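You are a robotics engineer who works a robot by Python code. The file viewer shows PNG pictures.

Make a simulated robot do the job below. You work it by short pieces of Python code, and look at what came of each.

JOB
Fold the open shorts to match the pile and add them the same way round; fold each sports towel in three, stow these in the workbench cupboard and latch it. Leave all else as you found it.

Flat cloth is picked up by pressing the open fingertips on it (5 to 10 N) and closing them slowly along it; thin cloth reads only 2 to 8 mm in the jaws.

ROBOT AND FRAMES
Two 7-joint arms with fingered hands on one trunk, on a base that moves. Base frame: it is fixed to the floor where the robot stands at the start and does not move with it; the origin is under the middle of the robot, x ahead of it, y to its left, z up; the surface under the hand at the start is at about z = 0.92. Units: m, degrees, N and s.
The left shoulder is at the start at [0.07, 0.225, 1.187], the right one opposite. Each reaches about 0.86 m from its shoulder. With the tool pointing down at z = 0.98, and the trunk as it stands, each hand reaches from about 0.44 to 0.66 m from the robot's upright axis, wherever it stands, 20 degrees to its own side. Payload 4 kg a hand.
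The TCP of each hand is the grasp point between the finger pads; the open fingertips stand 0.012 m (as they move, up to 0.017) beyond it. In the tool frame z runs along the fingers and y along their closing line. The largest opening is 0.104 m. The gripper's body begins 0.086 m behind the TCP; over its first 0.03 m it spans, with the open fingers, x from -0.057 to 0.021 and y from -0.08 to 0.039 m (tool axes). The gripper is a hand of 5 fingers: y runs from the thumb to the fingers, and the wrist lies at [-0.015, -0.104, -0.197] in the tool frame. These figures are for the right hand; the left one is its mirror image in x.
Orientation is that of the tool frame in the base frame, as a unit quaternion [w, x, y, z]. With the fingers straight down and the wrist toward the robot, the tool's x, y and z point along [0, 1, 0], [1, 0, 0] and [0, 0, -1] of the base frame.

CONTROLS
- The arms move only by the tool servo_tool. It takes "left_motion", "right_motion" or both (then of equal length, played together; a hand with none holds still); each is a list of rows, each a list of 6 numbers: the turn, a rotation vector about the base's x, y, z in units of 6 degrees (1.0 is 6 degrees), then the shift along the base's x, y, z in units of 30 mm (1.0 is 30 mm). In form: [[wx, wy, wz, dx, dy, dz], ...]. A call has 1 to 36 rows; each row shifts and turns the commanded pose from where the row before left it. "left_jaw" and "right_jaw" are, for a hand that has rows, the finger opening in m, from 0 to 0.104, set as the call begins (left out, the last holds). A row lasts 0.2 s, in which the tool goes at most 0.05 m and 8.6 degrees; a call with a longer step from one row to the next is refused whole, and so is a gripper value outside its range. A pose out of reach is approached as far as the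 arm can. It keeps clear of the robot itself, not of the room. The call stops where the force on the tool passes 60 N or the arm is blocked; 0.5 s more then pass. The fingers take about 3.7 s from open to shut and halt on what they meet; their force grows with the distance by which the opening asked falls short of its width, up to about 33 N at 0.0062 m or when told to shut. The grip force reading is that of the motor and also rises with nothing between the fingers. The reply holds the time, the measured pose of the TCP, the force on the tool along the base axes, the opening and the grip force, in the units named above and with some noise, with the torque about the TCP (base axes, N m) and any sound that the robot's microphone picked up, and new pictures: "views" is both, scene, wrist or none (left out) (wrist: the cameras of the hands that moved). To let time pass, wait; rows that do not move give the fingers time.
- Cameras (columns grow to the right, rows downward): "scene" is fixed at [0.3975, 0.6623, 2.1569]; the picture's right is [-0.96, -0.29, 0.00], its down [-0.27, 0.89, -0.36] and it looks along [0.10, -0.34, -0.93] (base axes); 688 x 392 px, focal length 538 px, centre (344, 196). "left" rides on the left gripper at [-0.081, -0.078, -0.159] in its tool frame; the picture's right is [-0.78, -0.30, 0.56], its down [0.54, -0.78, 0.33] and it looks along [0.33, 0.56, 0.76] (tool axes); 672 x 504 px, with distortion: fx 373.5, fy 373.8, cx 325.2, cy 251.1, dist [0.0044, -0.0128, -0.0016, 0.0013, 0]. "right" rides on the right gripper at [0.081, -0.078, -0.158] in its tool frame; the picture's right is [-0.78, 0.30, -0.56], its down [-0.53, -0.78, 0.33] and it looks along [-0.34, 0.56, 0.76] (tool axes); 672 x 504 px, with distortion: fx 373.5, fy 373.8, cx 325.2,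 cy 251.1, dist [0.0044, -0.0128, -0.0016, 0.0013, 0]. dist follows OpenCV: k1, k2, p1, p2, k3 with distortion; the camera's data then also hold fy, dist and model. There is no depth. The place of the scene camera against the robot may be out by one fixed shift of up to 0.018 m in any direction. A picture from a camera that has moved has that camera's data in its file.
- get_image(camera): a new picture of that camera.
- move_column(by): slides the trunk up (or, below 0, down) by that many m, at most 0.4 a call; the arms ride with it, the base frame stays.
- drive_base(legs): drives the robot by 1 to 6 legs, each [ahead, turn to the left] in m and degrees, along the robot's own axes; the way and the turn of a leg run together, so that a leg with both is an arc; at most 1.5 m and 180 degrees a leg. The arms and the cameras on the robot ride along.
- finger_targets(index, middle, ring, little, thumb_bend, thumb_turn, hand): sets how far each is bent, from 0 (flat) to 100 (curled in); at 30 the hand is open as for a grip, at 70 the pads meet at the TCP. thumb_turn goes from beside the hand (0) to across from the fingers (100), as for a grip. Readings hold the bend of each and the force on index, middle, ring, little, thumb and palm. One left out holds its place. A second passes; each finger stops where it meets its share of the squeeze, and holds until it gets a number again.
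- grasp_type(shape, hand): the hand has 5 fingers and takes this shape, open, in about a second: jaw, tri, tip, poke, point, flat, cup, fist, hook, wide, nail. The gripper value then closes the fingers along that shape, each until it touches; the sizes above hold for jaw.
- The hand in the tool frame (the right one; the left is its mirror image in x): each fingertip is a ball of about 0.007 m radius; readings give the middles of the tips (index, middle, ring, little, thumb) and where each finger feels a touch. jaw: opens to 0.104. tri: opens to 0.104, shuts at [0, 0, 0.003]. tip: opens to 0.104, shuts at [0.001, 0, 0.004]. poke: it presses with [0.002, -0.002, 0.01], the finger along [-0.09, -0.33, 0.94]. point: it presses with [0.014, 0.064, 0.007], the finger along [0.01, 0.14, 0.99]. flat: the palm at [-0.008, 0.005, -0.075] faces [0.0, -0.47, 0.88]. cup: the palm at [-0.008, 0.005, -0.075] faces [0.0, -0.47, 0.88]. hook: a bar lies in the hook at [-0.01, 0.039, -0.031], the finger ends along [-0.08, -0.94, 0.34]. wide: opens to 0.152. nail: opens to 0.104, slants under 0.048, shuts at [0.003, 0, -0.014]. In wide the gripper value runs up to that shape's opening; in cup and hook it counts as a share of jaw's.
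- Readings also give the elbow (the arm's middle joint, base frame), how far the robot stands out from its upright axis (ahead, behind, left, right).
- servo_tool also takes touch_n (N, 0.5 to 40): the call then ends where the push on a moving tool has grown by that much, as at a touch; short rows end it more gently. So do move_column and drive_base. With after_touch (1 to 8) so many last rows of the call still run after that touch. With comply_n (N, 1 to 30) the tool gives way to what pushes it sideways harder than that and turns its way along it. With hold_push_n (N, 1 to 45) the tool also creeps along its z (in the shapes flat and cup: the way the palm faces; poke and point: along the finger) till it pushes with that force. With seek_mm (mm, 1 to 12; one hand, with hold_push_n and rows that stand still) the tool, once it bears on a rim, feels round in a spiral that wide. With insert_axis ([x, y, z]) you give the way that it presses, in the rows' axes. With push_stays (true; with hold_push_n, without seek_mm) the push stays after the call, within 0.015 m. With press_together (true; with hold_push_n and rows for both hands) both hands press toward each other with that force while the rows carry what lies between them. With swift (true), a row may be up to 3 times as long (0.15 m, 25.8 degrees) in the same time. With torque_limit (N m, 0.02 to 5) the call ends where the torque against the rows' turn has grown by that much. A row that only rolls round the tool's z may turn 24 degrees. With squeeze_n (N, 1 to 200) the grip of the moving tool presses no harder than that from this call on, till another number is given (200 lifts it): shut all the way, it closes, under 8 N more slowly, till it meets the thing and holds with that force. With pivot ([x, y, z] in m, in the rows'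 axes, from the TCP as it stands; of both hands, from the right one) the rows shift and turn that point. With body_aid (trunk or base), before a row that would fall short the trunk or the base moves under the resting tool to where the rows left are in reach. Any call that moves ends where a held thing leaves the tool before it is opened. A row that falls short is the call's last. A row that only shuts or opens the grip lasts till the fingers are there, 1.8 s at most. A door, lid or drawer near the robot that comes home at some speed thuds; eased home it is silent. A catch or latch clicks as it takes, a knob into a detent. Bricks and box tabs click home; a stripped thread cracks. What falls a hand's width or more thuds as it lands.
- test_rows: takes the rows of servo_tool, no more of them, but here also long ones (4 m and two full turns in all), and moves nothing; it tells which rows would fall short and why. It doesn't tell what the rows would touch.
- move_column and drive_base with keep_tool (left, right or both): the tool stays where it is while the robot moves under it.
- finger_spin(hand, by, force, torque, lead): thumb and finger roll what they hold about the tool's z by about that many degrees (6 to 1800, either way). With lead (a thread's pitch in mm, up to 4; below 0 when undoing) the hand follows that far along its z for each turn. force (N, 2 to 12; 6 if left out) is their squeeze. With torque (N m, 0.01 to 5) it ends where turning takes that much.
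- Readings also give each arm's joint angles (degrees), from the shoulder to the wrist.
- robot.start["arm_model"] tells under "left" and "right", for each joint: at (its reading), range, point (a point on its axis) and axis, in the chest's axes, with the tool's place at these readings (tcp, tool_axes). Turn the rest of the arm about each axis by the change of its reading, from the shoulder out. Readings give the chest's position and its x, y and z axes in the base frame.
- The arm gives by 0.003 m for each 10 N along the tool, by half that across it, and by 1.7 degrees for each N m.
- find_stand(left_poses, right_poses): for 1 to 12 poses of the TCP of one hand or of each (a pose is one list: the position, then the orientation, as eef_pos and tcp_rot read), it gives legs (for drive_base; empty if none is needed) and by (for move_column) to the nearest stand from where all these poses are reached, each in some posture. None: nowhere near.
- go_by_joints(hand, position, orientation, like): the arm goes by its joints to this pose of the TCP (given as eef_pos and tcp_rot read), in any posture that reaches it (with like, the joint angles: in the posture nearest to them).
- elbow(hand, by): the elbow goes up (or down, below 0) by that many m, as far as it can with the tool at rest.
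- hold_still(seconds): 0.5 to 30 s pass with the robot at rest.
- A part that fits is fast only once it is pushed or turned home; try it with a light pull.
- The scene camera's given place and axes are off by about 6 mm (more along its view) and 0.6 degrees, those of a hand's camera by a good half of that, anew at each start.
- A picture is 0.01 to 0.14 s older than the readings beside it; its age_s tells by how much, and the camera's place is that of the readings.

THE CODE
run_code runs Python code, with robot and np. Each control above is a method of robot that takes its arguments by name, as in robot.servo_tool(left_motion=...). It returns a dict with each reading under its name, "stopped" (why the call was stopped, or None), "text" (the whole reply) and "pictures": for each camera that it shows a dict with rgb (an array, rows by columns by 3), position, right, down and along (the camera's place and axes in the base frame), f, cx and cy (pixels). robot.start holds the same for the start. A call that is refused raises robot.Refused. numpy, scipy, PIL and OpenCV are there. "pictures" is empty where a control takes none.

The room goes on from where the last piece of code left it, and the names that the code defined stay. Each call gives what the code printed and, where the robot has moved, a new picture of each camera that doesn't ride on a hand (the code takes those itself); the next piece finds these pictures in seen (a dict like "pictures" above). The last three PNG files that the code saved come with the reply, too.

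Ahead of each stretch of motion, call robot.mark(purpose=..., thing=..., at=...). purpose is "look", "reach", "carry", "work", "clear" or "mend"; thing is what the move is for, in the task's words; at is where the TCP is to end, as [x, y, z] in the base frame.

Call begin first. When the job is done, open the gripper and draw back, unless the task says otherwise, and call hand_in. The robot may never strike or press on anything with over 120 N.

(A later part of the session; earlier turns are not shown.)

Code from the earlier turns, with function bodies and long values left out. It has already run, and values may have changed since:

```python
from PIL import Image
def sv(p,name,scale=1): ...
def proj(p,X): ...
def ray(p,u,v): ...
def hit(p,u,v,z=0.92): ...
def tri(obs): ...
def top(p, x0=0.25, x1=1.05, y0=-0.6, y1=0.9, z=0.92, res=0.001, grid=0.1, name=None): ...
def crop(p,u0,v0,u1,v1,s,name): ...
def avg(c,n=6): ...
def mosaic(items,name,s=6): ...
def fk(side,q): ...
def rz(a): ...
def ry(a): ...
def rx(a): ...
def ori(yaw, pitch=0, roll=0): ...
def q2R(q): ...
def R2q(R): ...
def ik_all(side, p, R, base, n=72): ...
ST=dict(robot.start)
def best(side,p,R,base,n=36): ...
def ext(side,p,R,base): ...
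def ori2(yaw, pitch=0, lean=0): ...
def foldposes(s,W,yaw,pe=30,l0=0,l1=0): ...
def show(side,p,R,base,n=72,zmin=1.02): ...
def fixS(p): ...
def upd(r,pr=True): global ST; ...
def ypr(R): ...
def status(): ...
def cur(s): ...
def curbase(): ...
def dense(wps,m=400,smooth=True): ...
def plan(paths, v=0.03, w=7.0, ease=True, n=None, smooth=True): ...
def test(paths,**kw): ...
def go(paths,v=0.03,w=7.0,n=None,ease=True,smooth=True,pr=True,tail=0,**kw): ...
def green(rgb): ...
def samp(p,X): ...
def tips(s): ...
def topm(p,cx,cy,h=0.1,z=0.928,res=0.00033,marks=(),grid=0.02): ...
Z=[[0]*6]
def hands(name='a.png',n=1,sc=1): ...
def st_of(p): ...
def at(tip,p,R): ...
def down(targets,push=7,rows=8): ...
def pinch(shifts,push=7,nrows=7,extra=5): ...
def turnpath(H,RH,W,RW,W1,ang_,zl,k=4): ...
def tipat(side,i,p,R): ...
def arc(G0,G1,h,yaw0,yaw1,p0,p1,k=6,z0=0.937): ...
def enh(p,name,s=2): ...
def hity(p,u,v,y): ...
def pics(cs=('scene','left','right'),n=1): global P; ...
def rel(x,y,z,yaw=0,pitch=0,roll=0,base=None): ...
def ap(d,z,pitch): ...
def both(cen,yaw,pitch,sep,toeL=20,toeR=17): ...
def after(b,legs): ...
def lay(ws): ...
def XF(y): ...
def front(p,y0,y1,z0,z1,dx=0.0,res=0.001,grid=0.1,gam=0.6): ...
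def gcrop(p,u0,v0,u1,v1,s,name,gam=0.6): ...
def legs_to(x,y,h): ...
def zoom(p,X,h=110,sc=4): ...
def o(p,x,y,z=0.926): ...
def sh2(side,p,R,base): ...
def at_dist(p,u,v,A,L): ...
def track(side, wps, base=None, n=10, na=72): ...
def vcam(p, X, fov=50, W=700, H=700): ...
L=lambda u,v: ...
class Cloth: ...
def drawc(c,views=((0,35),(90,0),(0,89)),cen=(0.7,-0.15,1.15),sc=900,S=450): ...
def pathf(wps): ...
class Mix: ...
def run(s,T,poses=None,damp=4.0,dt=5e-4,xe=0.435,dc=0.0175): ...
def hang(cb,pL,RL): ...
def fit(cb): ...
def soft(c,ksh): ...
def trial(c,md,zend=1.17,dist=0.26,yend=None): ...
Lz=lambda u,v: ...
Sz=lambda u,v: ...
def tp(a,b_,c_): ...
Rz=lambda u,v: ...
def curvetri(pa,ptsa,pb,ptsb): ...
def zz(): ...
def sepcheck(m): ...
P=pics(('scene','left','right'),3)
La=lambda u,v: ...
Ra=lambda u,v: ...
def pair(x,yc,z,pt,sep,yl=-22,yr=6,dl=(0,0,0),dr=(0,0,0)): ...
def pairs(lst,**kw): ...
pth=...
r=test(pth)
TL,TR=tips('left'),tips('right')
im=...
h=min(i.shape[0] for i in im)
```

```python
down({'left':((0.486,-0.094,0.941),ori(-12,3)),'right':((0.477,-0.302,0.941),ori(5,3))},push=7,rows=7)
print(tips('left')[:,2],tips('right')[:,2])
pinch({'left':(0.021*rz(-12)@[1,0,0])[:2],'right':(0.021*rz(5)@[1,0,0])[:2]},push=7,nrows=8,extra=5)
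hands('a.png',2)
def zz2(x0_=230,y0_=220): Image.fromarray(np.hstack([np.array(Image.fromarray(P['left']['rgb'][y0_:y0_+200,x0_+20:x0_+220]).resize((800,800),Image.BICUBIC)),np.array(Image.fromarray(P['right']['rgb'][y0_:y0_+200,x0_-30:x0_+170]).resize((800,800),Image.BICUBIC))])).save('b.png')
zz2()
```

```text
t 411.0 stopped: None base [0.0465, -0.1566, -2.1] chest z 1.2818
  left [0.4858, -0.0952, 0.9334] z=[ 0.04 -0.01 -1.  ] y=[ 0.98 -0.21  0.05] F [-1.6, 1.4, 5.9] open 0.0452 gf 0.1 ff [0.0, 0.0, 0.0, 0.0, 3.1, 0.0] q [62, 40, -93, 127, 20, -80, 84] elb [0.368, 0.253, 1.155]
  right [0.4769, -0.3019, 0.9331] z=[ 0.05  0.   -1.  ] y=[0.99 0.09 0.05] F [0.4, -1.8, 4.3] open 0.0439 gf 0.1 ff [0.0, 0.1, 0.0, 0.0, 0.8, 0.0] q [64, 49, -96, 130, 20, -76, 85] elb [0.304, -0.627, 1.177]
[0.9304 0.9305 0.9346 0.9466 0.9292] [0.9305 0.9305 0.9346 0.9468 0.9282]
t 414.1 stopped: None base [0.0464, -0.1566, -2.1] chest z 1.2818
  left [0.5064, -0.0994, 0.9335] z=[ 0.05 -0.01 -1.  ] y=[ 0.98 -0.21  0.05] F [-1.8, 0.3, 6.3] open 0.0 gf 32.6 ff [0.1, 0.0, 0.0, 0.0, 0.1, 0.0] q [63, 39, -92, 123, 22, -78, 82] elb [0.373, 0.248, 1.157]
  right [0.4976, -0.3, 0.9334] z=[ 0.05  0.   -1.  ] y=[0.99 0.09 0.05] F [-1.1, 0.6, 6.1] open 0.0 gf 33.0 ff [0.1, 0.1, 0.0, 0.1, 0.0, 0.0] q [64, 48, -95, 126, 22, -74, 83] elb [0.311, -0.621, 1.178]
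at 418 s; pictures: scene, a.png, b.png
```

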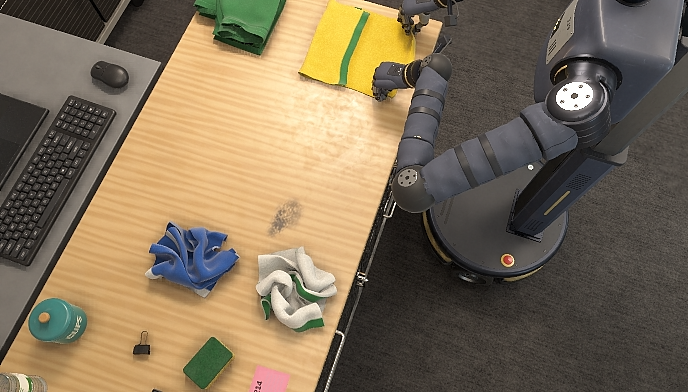

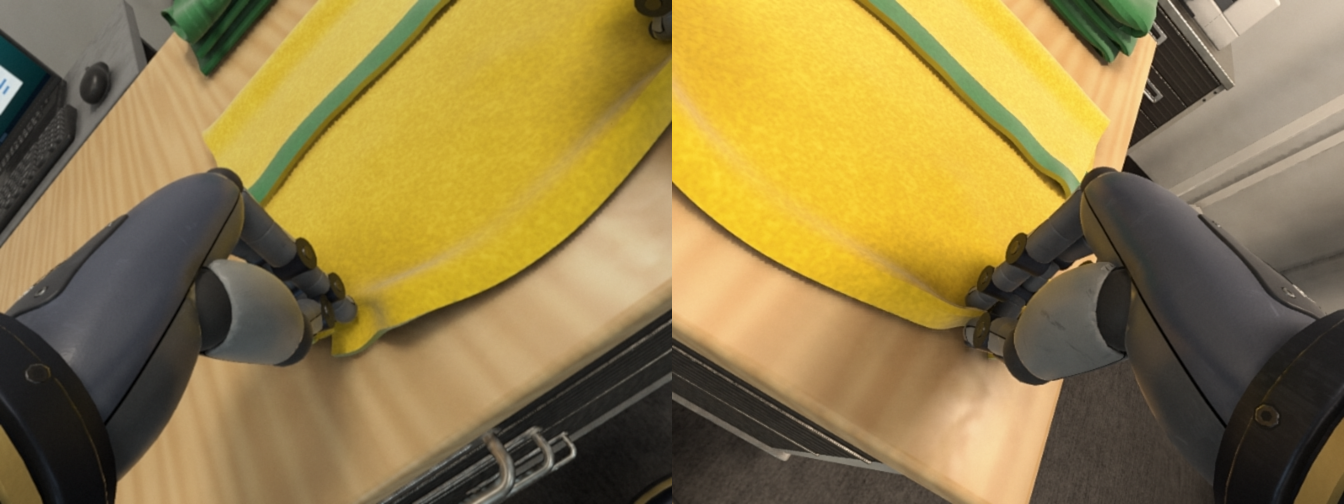

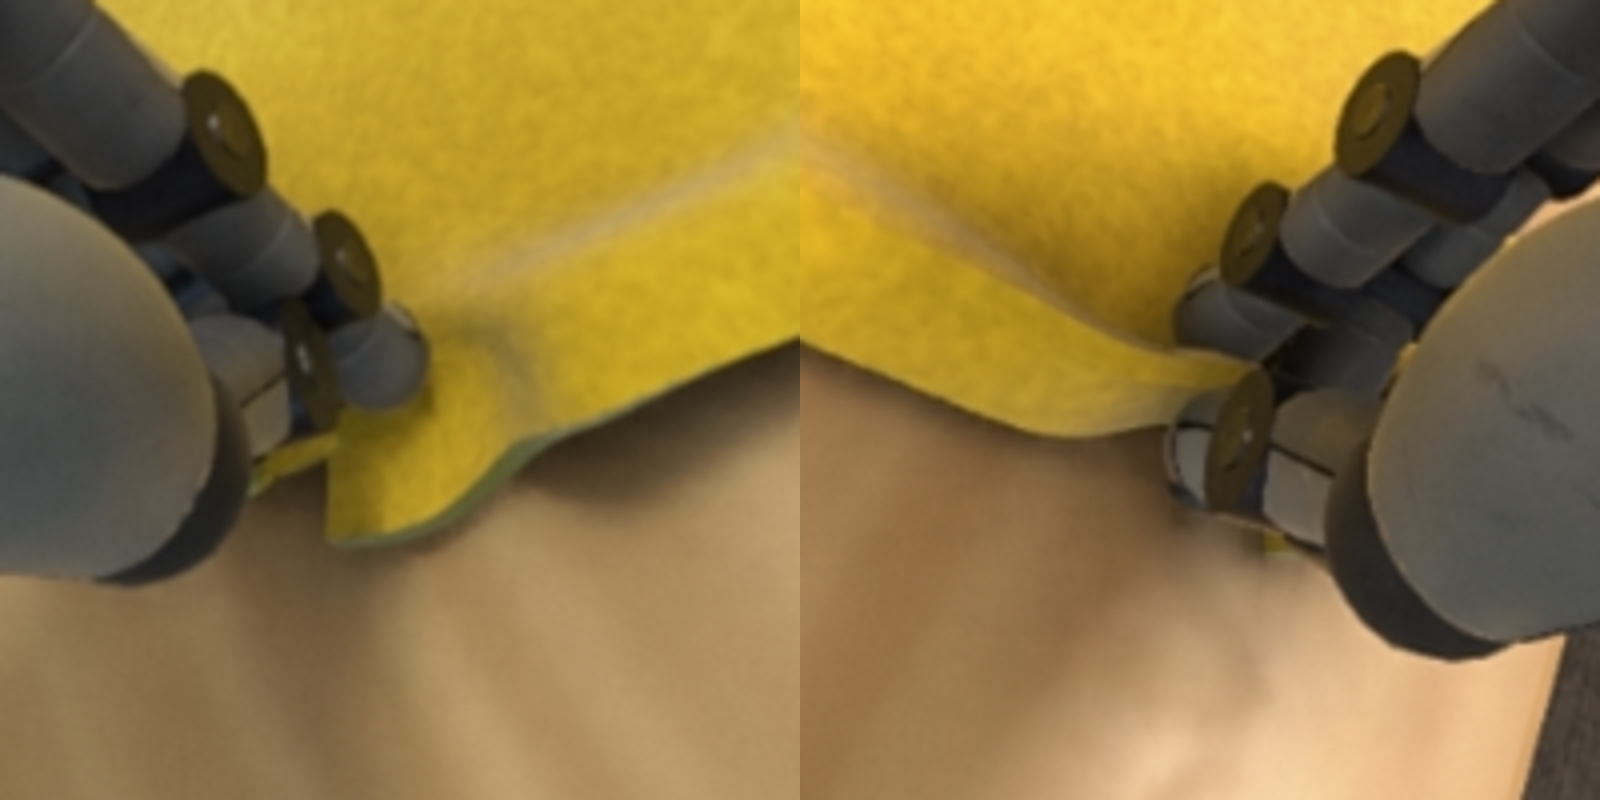

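```python
robot.mark(purpose='work',thing='yellow sports towel, fold the last third',at=[0.735,-0.31,0.965])
pth={'left':[((0.513,-0.098,0.965),ori(-12,3)),((0.545,-0.099,1.015),ori(-12,2))],'right':[((0.504,-0.301,0.965),ori(5,3)),((0.536,-0.303,1.015),ori(5,2))]}
go(pth,v=0.015)
hands('a.png',2); zz2()
```

```text
t 421.2 stopped: None base [0.0464, -0.1566, -2.1] chest z 1.2824
  left [0.5458, -0.0983, 1.0122] z=[ 0.04 -0.01 -1.  ] y=[ 0.98 -0.2   0.04] F [-1.6, 1.0, -0.7] open 0.0 gf 3.2 ff [0.0, 0.1, 0.0, 0.0, 0.1, 0.1] q [72, 38, -85, 122, 37, -81, 75] elb [0.392, 0.246, 1.201]
  right [0.5371, -0.3034, 1.0127] z=[ 0.04  0.   -1.  ] y=[1.   0.09 0.04] F [0.4, -0.5, 0.5] open 0.0 gf 32.9 ff [0.0, 0.1, 0.1, 0.1, 0.0, 0.0] q [75, 48, -88, 125, 39, -76, 75] elb [0.327, -0.621, 1.22]
at 421 s; pictures: scene, a.png, b.png
```

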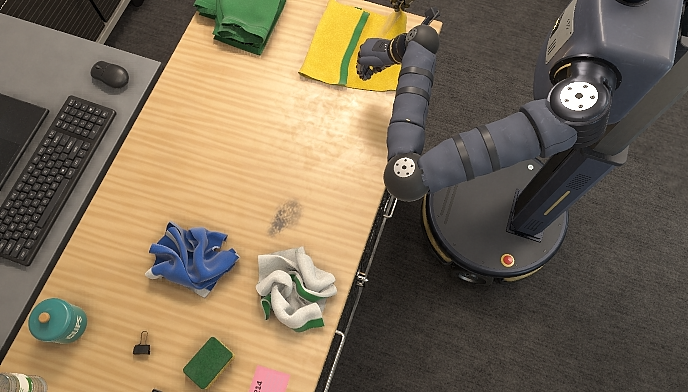

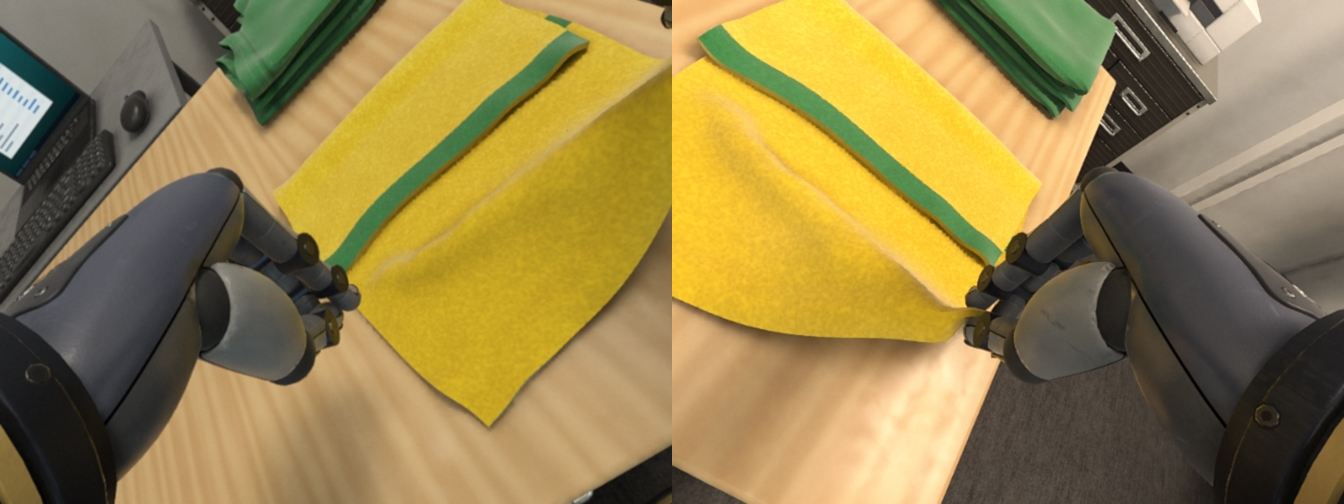

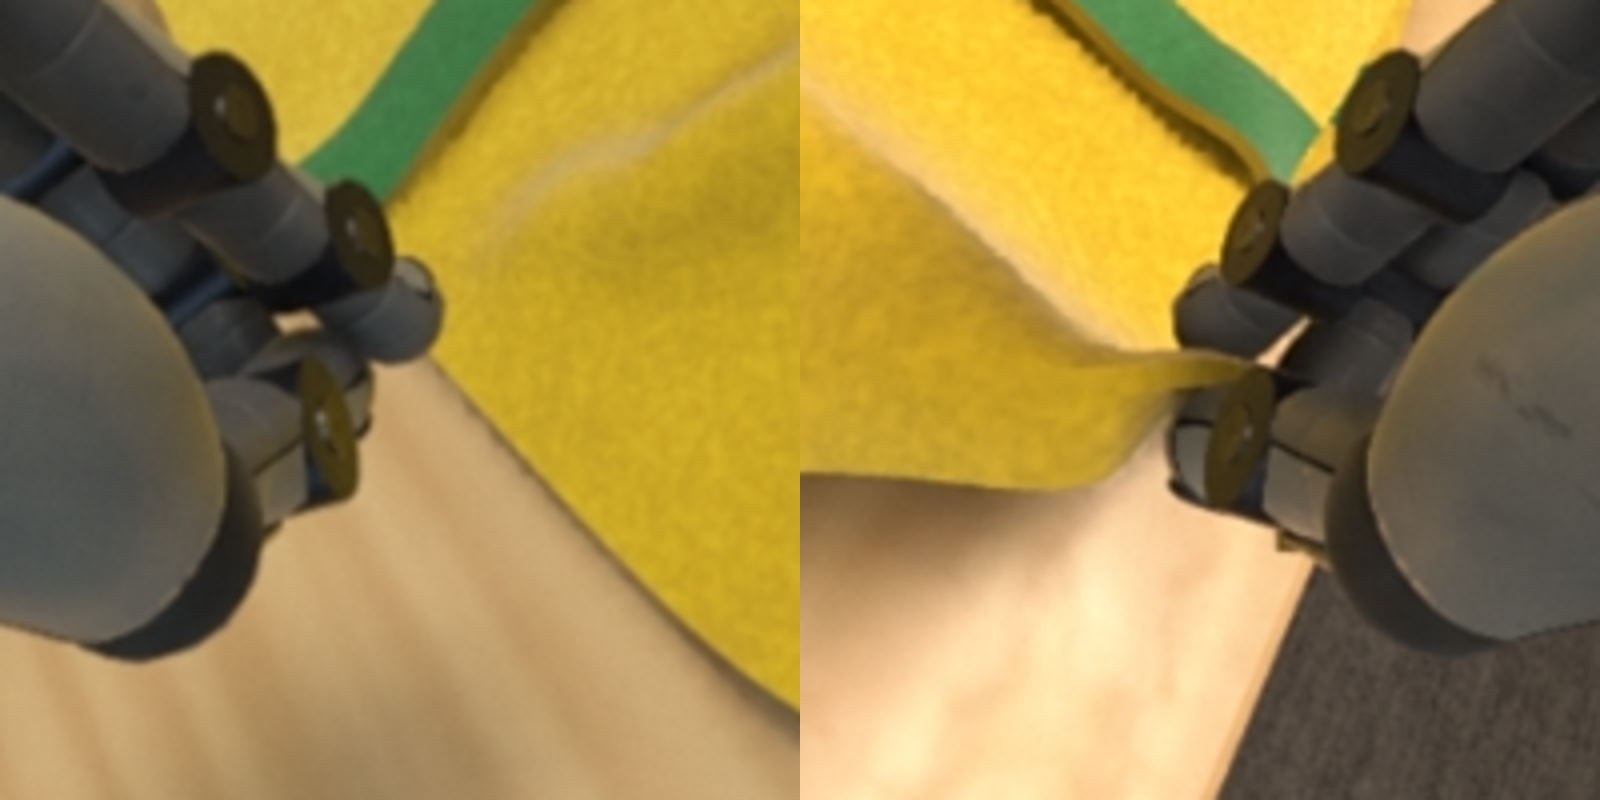

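```python
P=pics(('scene','left','right'),3)
im=[topm(P['left'],0.54,-0.13,h=0.09,z=0.926,res=0.0003),topm(P['right'],0.54,-0.18,h=0.09,z=0.926,res=0.0003),topm(P['scene'],0.6,-0.2,h=0.18,z=0.926,res=0.36/600,grid=0.05)]
h=min(i.shape[0] for i in im); Image.fromarray(np.hstack([i[:h] for i in im])).save('b.png'); print(hit(P['left'],489,427,0.926))
```

```text
[ 0.47753722 -0.11360064  0.926     ]
at 421 s; pictures: b.png
```

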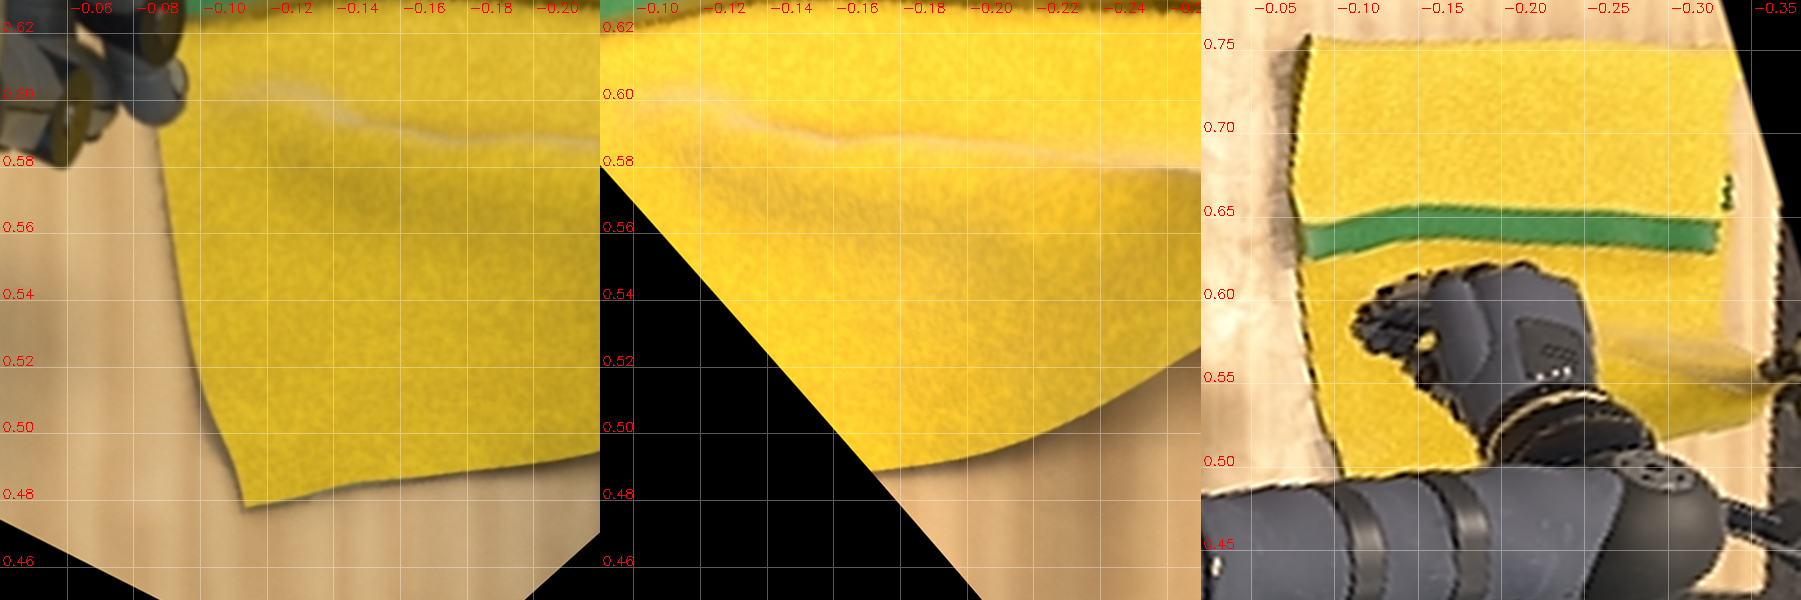

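```python
robot.mark(purpose='mend',thing='yellow sports towel, left near corner',at=[0.492,-0.121,0.934])
Rl=ori(-30,3)
go({'left':[((0.51,-0.112,0.995),ori(-24,3)),((0.493,-0.121,0.965),Rl),((0.492,-0.121,0.941),Rl)]},v=0.012,w=4,left_jaw=0.05,pr=False)
upd(robot.servo_tool(left_motion=Z*7,hold_push_n=8)); print(tips('left'))
hands('c.png',1)
pinch({'left':(0.022*rz(-30)@[1,0,0])[:2]},push=8,nrows=9,extra=5)
hands('a.png',2); zz2(); print(ST['left_fingertips'])
```

```text
t 425.8 stopped: None base [0.0465, -0.1566, -2.1] chest z 1.2816
  left [0.4925, -0.1214, 0.933] z=[ 0.04 -0.03 -1.  ] y=[ 0.86 -0.5   0.05] F [-2.3, 1.0, 6.0] open 0.0512 gf 0.0 ff [0.0, 0.1, 0.1, 0.0, 3.6, 0.0] q [64, 40, -93, 124, 26, -65, 67] elb [0.37, 0.256, 1.163]
  right [0.5367, -0.3031, 1.0127] z=[ 0.04  0.   -1.  ] y=[1.   0.09 0.04] F [0.5, -0.5, 0.5] open 0.0 gf 32.5 ff [0.0, 0.0, 0.0, 0.1, 0.0, 0.0] q [75, 48, -88, 125, 39, -76, 75] elb [0.327, -0.621, 1.22]
[[ 0.5176 -0.143   0.931 ]
 [ 0.5252 -0.128   0.9314]
 [ 0.5346 -0.1135  0.9342]
 [ 0.5425 -0.1024  0.9462]
 [ 0.4642 -0.1047  0.9287]]
t 428.8 stopped: None base [0.0465, -0.1566, -2.1] chest z 1.2815
  left [0.5112, -0.1327, 0.9336] z=[ 0.05 -0.03 -1.  ] y=[ 0.86 -0.5   0.06] F [-1.3, 1.7, 6.0] open 0.0 gf 33.0 ff [0.1, 0.1, 0.0, 0.0, 0.0, 0.0] q [64, 38, -92, 120, 27, -64, 66] elb [0.378, 0.244, 1.162]
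  right [0.5361, -0.3034, 1.013] z=[ 0.04  0.   -1.  ] y=[1.   0.09 0.04] F [0.1, -0.9, 0.2] open 0.0 gf 32.7 ff [0.0, 0.0, 0.0, 0.0, 0.0, 0.1] q [75, 48, -88, 125, 39, -76, 75] elb [0.327, -0.622, 1.22]
[[-0.0077, 0.0031, 0.0039], [0.0097, 0.0027, 0.0045], [0.0284, 0.0002, 0.0007], [0.043, 0.0011, -0.0137], [-0.0001, -0.012, 0.0039]]
at 429 s; pictures: scene, c.png, a.png, b.png
```

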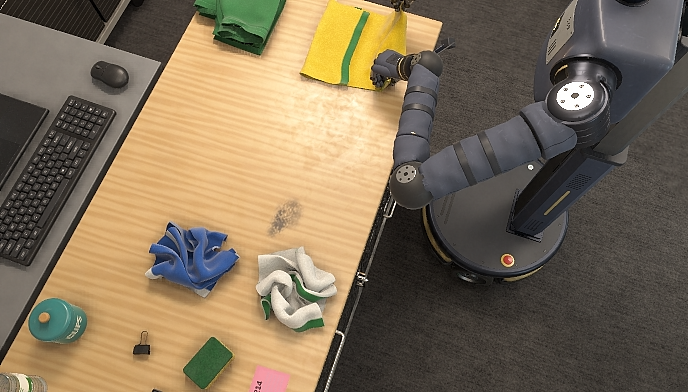

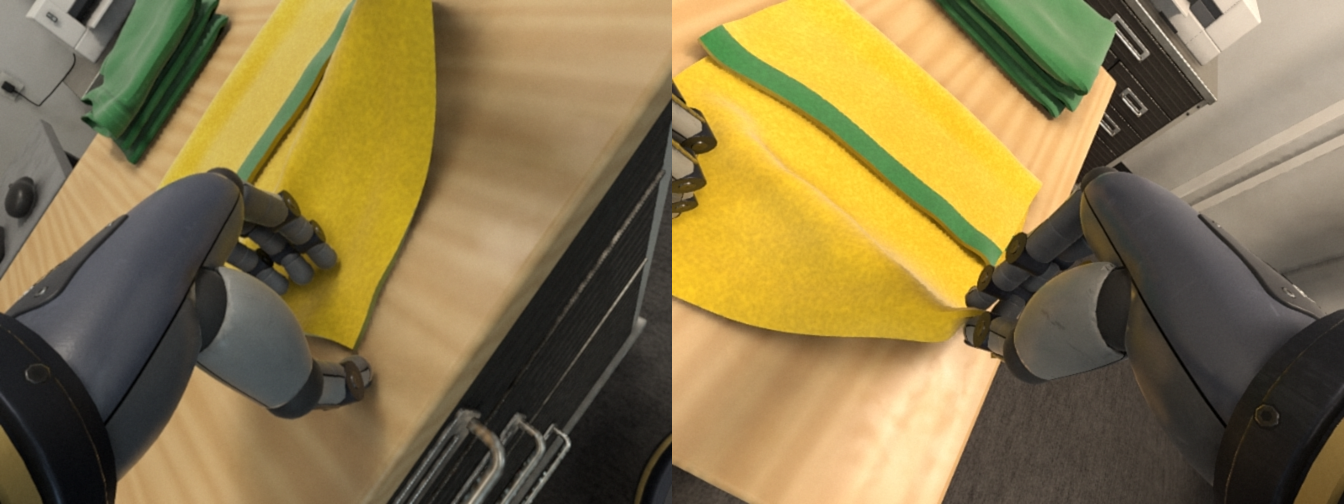

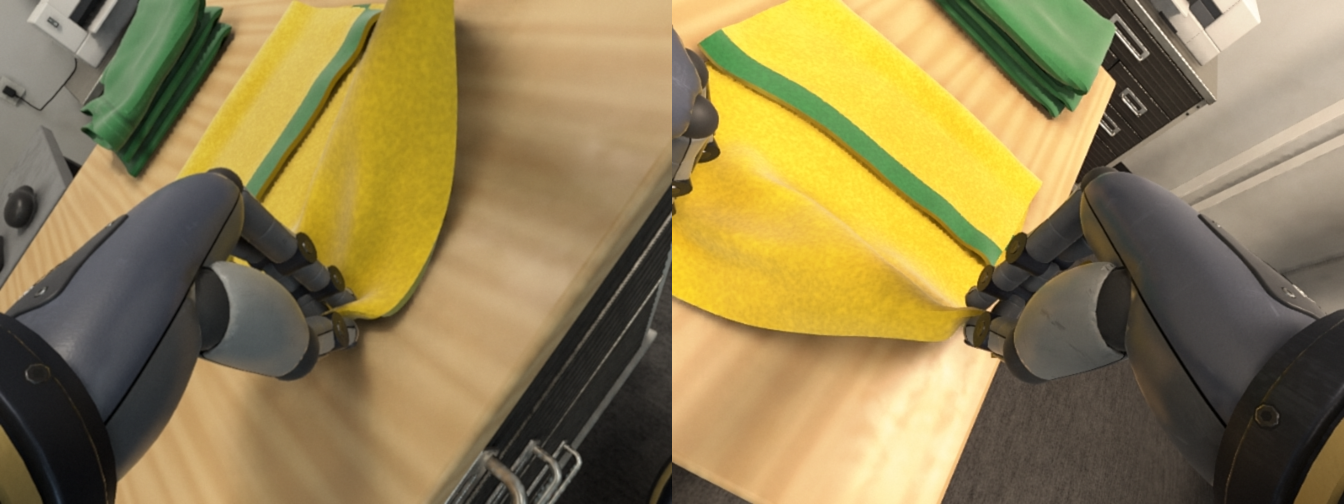

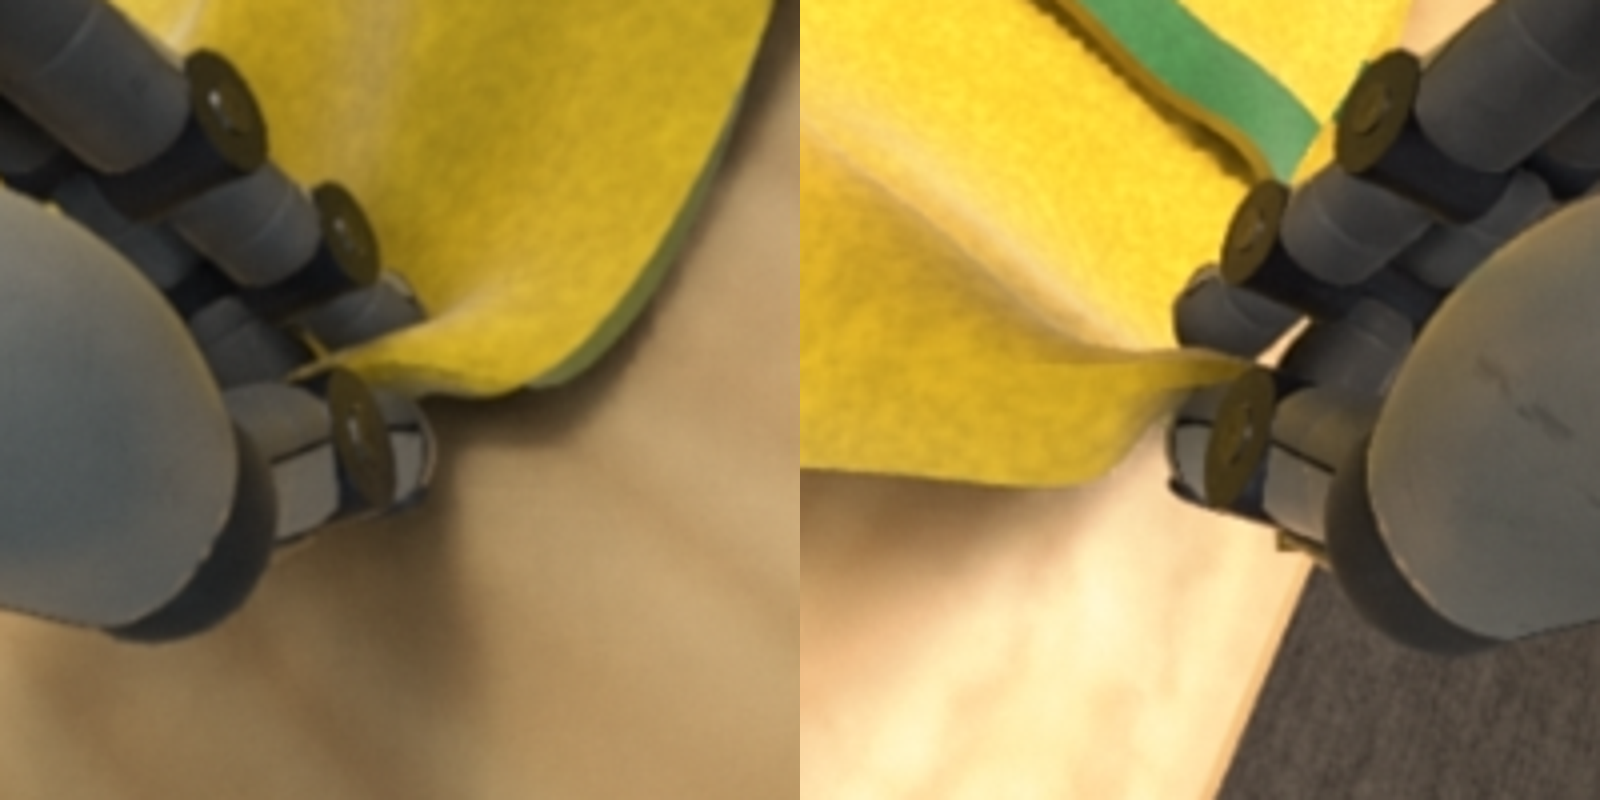

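```python
robot.mark(purpose='work',thing='yellow sports towel, fold the last third',at=[0.712,-0.305,0.962])
pth={'left':[((0.545,-0.110,1.005),ori(-24,2)),((0.605,-0.105,1.03),ori(-22,-2)),((0.665,-0.106,1.015),ori(-20,-8)),((0.703,-0.107,0.987),ori(-20,-14)),((0.716,-0.107,0.963),ori(-20,-18))],
'right':[((0.545,-0.303,1.013),ori(5,2)),((0.60,-0.303,1.03),ori(4,-2)),((0.66,-0.304,1.015),ori(4,-8)),((0.698,-0.305,0.987),ori(4,-14)),((0.711,-0.305,0.963),ori(4,-18))]}
r=test(pth,v=0.015,w=4); sepcheck(plan(pth,v=0.015,w=4))
if 'every row' in r['text']: go(pth,v=0.015,w=4)
hands('a.png',3)
im=[top(P[c],0.52,0.85,-0.40,-0.02,z=0.935,res=0.00065,grid=0.05) for c in ('scene','left','right')]
Image.fromarray(np.hstack(im)).save('b.png')
```

```text
22 rows: every row is in reach
left fingertips at the last pose, as now bent (base frame): [[0.715, -0.114, 0.954], [0.721, -0.098, 0.954], [0.725, -0.08, 0.958], [0.736, -0.068, 0.97], [0.704, -0.102, 0.959]]
right fingertips at the last pose, as now bent (base frame): [[0.713, -0.297, 0.958], [0.714, -0.314, 0.959], [0.712, -0.331, 0.962], [0.72, -0.346, 0.974], [0.699, -0.304, 0.963]]
[0.189 0.188 0.188 0.188 0.19  0.192 0.194 0.195 0.197 0.197 0.198 0.198
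 0.198 0.198 0.198 0.198 0.198 0.198 0.198 0.198 0.198 0.198]
t 433.8 stopped: None base [0.0464, -0.1566, -2.1] chest z 1.2813
  left [0.7158, -0.1067, 0.9588] z=[-0.3   0.1  -0.95] y=[ 0.89 -0.32 -0.32] F [-1.1, -1.2, 2.3] open 0.0 gf 33.1 ff [0.1, 0.0, 0.1, 0.0, 0.0, 0.0] q [77, 14, -84, 54, 70, -68, 24] elb [0.445, 0.114, 1.209]
  right [0.7118, -0.3044, 0.9623] z=[-0.31 -0.03 -0.95] y=[ 0.95  0.06 -0.31] F [-0.7, 1.1, 4.8] open 0.0 gf 32.5 ff [0.0, 0.1, 0.0, 0.1, 0.1, 0.0] q [77, 20, -84, 58, 68, -70, 34] elb [0.414, -0.486, 1.212]
at 434 s; pictures: scene, a.png, b.png
```

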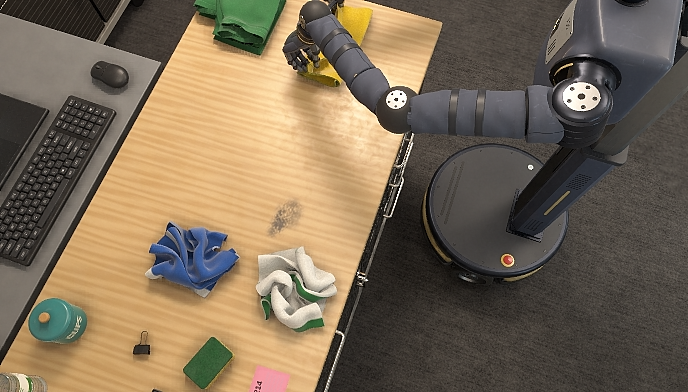

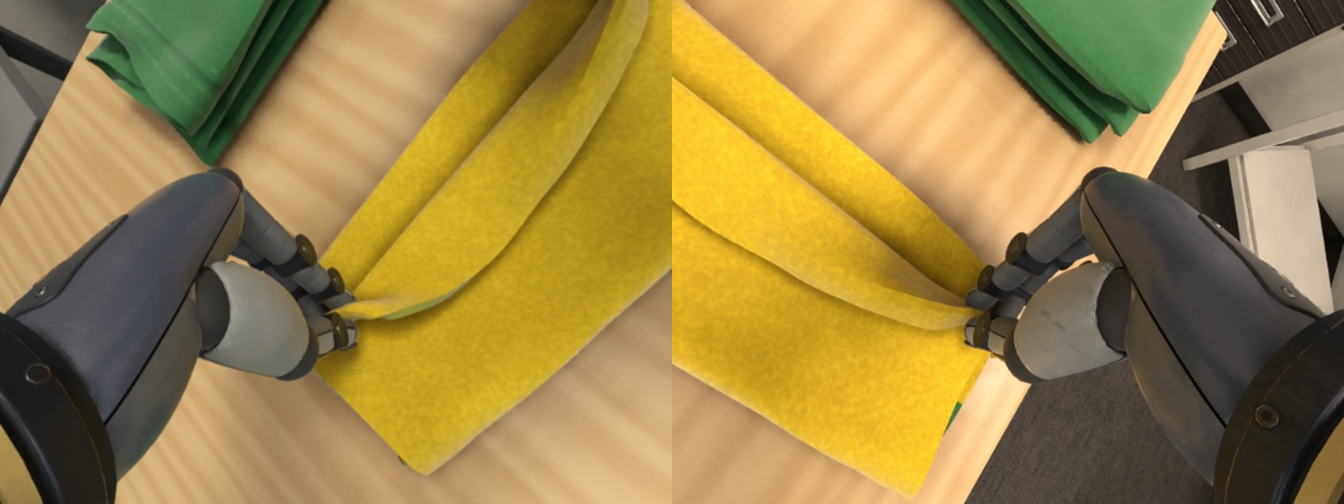

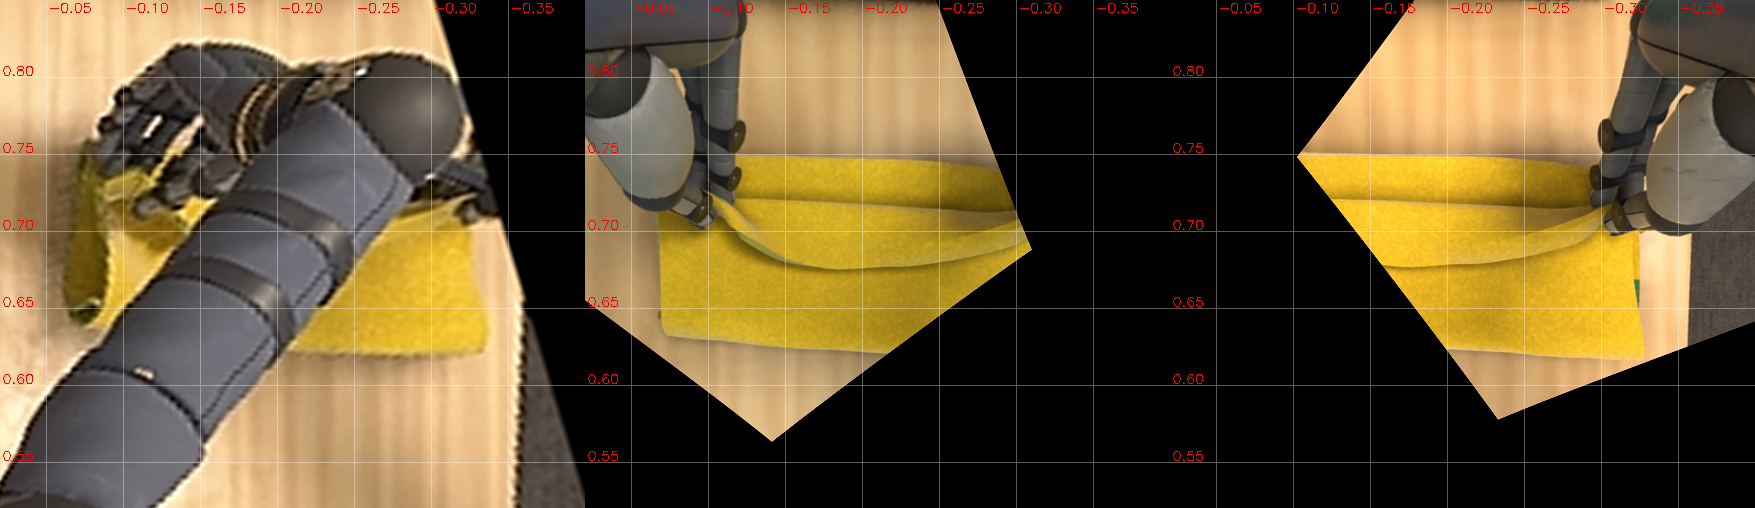

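```python
robot.mark(purpose='clear',thing='yellow sports towel, last fold',at=[0.708,-0.305,0.98])
pth={'left':[((0.711,-0.107,0.966),ori(-20,-14)),((0.71,-0.107,0.975),ori(-20,-6))],'right':[((0.709,-0.305,0.967),ori(4,-14)),((0.708,-0.305,0.975),ori(4,-6))]}
go(pth,n=10,ease=False,tail=4,left_jaw=0.07,right_jaw=0.07)
hands('a.png',3)
im=[top(P[c],0.52,0.85,-0.40,-0.02,z=0.94,res=0.00065,grid=0.05) for c in ('scene','left','right')]
Image.fromarray(np.hstack(im)).save('b.png')
```

```text
t 436.7 stopped: None base [0.0465, -0.1566, -2.1] chest z 1.2824
  left [0.7098, -0.1071, 0.9749] z=[-0.1   0.03 -0.99] y=[ 0.93 -0.34 -0.11] F [-1.7, -0.5, 0.0] open 0.0693 gf 0.0 ff [0.0, 0.1, 0.0, 0.0, 0.0, 0.0] q [76, 23, -84, 73, 59, -61, 37] elb [0.431, 0.167, 1.206]
  right [0.7081, -0.3053, 0.9746] z=[-0.1  -0.   -0.99] y=[ 0.99  0.07 -0.1 ] F [0.2, 0.1, 2.4] open 0.07 gf 0.1 ff [0.0, 0.1, 0.0, 0.0, 0.0, 0.0] q [77, 28, -86, 75, 57, -62, 48] elb [0.394, -0.532, 1.214]
at 437 s; pictures: scene, a.png, b.png
```

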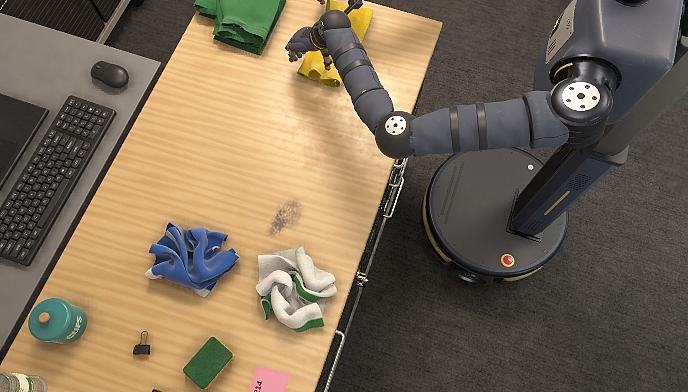

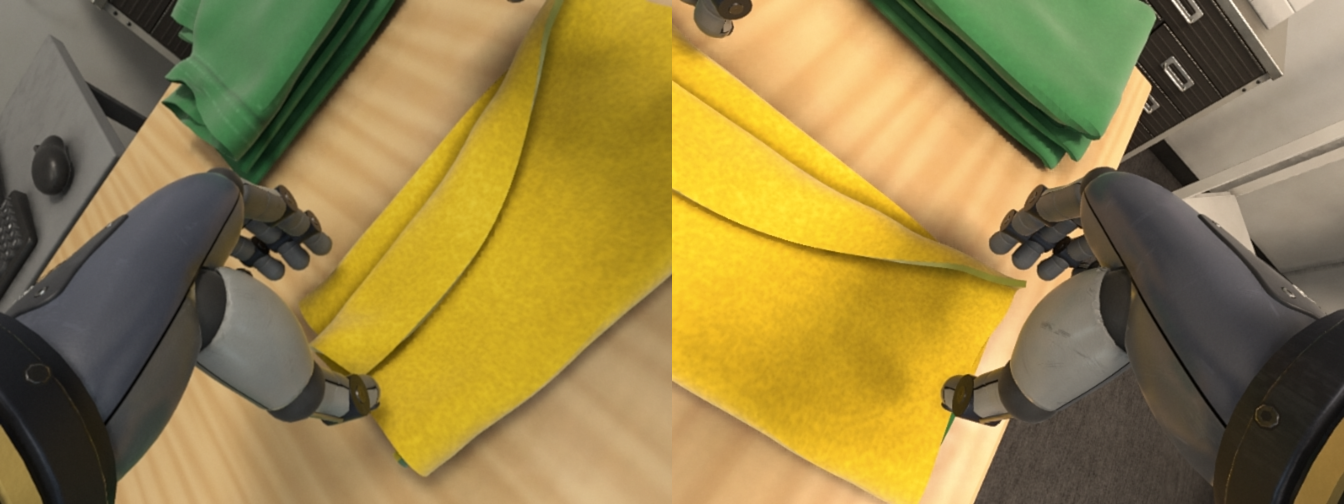

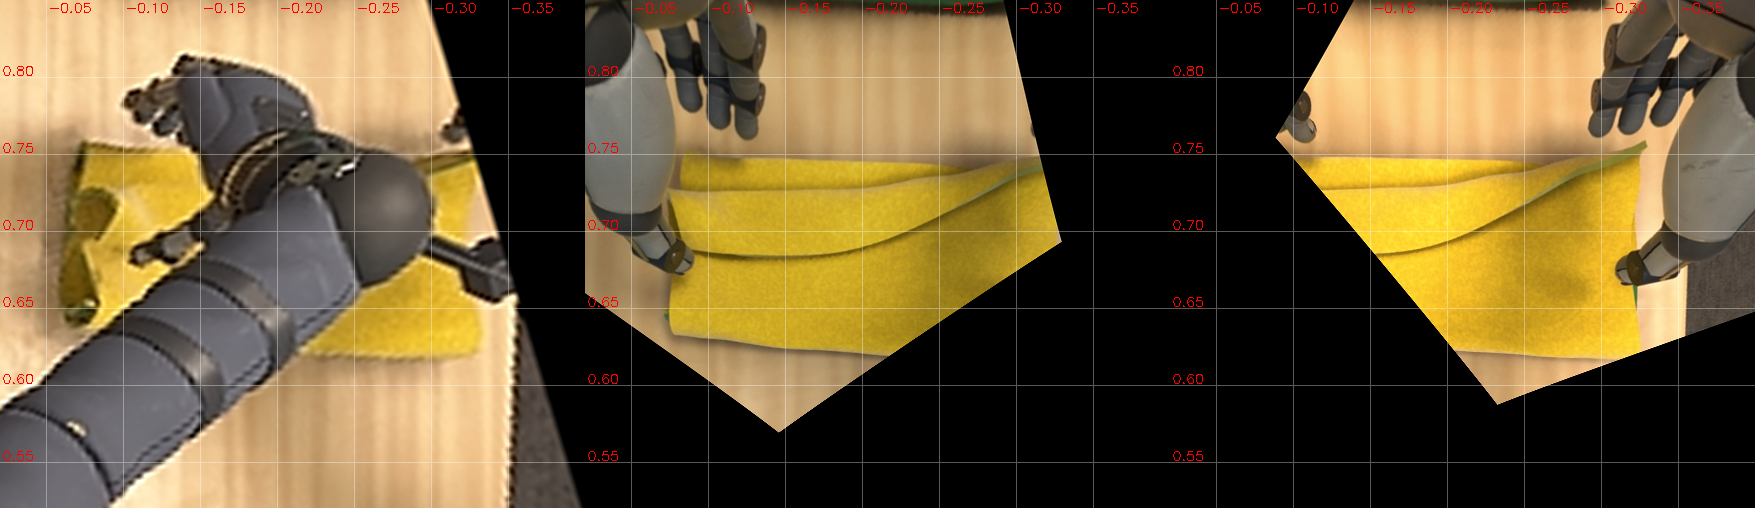

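```python
robot.mark(purpose='mend',thing='yellow sports towel, folded-back hem',at=[0.79,-0.08,0.96])
Rr=ori(4,-8)
pth={'right':[tipat('right',4,(0.70,-0.29,0.959),Rr),tipat('right',4,(0.722,-0.255,0.957),Rr),tipat('right',4,(0.731,-0.20,0.957),Rr),tipat('right',4,(0.733,-0.14,0.957),Rr),tipat('right',4,(0.737,-0.09,0.957),Rr)],
'left':[((0.70,-0.09,1.02),ori(-20,-2)),((0.69,-0.04,1.05),ori(-20,2)),((0.675,0.02,1.07),ori(-20,5)),((0.66,0.08,1.085),ori(-20,8)),((0.65,0.13,1.10),ori(-20,10))]}
r=test(pth,v=0.015)
if 'every row' in r['text']: go(pth,v=0.015)
hands('a.png',3)
im=[top(P[c],0.52,0.85,-0.40,-0.02,z=0.94,res=0.00065,grid=0.05) for c in ('scene','left','right')]
Image.fromarray(np.hstack(im)).save('b.png')
```

```text
22 rows: right hand would fall short: row 17, 18, 19, 20, 21, 22 (row 17: the arm is stretched; short by 0.004 m and 0.0 degrees; no clear posture reaches the last pose from here; it does with the base 0.2 m ahead and 0.0 to the left; with body_aid the robot looks for a place from which the rows are in reach)
left fingertips at the last pose, as now bent (base frame): [[0.688, 0.11, 1.103], [0.694, 0.126, 1.103], [0.7, 0.141, 1.107], [0.701, 0.156, 1.119], [0.611, 0.144, 1.089]]
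right fingertips at the last pose, as now bent (base frame): [[0.819, -0.077, 0.945], [0.821, -0.094, 0.945], [0.823, -0.11, 0.949], [0.827, -0.124, 0.962], [0.736, -0.089, 0.958]]
at 437 s; pictures: scene, a.png, b.png
```

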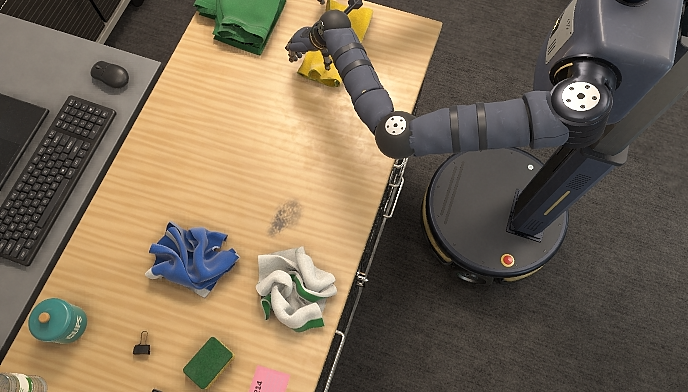

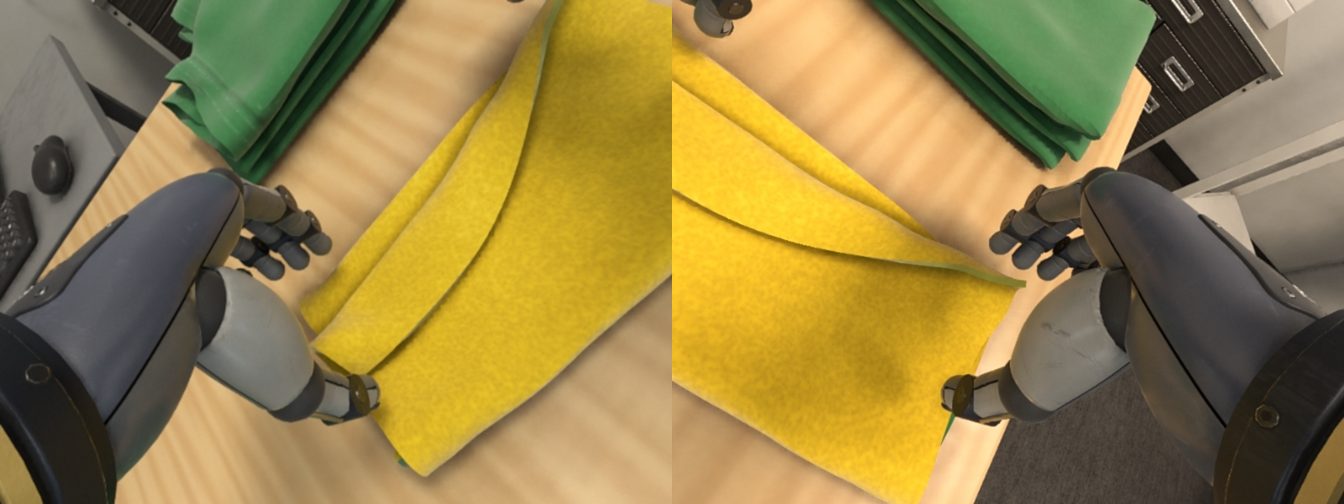

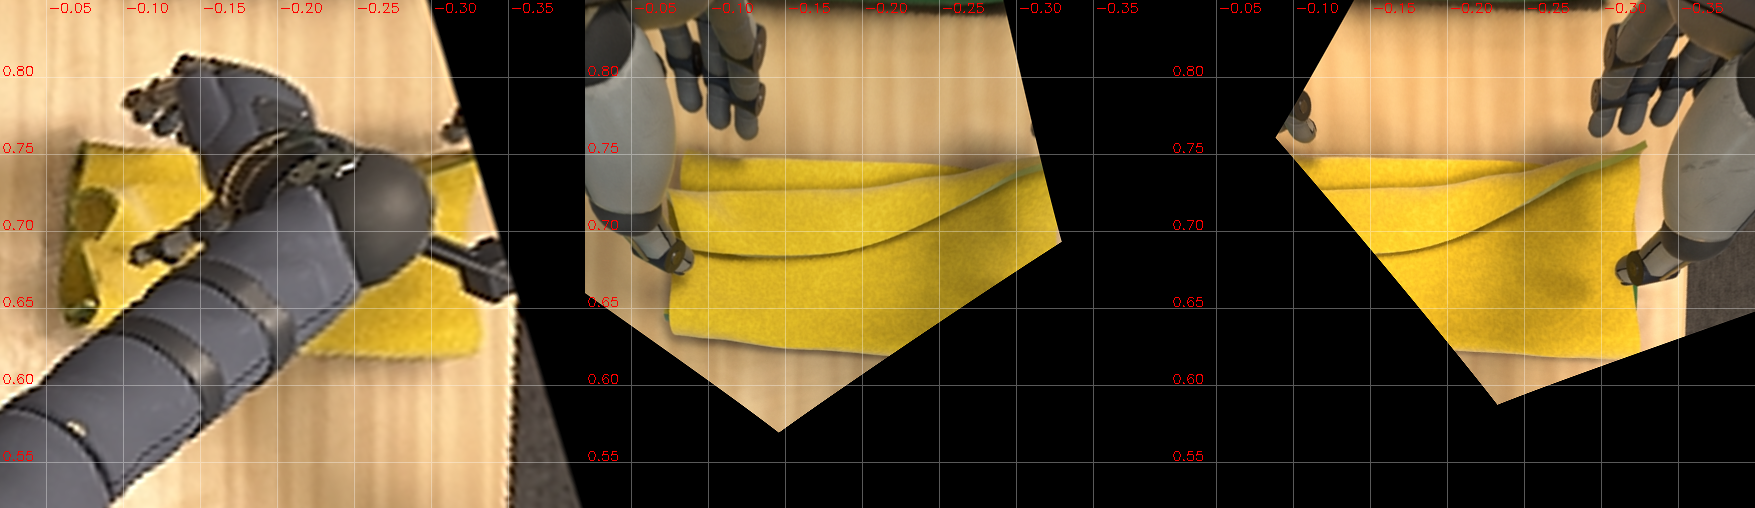

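```python
pth['right']=[tipat('right',4,(0.70,-0.29,0.959),ori(8,-6)),tipat('right',4,(0.722,-0.255,0.957),ori(16,-4)),tipat('right',4,(0.731,-0.20,0.957),ori(26,-2)),tipat('right',4,(0.733,-0.14,0.957),ori(34,0)),tipat('right',4,(0.737,-0.095,0.957),ori(38,2))]
r=test(pth,v=0.015)
if 'every row' in r['text']: go(pth,v=0.015)
hands('a.png',3)
im=[top(P[c],0.52,0.85,-0.40,-0.02,z=0.94,res=0.00065,grid=0.05) for c in ('scene','left','right')]
Image.fromarray(np.hstack(im)).save('b.png')
```

```text
22 rows: every row is in reach
left fingertips at the last pose, as now bent (base frame): [[0.688, 0.11, 1.103], [0.694, 0.126, 1.103], [0.7, 0.141, 1.107], [0.701, 0.156, 1.119], [0.611, 0.144, 1.089]]
right fingertips at the last pose, as now bent (base frame): [[0.799, -0.037, 0.96], [0.809, -0.051, 0.96], [0.82, -0.063, 0.964], [0.83, -0.074, 0.977], [0.736, -0.094, 0.958]]
t 442.4 stopped: None base [0.0465, -0.1566, -2.1] chest z 1.2822
  left [0.6501, 0.1298, 1.1] z=[ 0.16 -0.06 -0.98] y=[ 0.92 -0.34  0.17] F [-0.3, 0.1, -0.6] open 0.0693 gf 0.1 ff [0.0, 0.0, 0.0, 0.1, 0.1, 0.0] q [78, 70, -76, 105, 70, -49, 23] elb [0.269, 0.364, 1.258]
  right [0.7696, -0.0683, 0.9621] z=[ 0.03  0.02 -1.  ] y=[0.79 0.61 0.03] F [-0.6, -2.5, 1.3] open 0.07 gf 0.0 ff [0.0, 0.0, 0.0, 0.0, 0.0, 0.0] q [76, -18, -74, 12, 76, -43, -15] elb [0.411, -0.272, 1.213]
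at 442 s; pictures: scene, a.png, b.png
```

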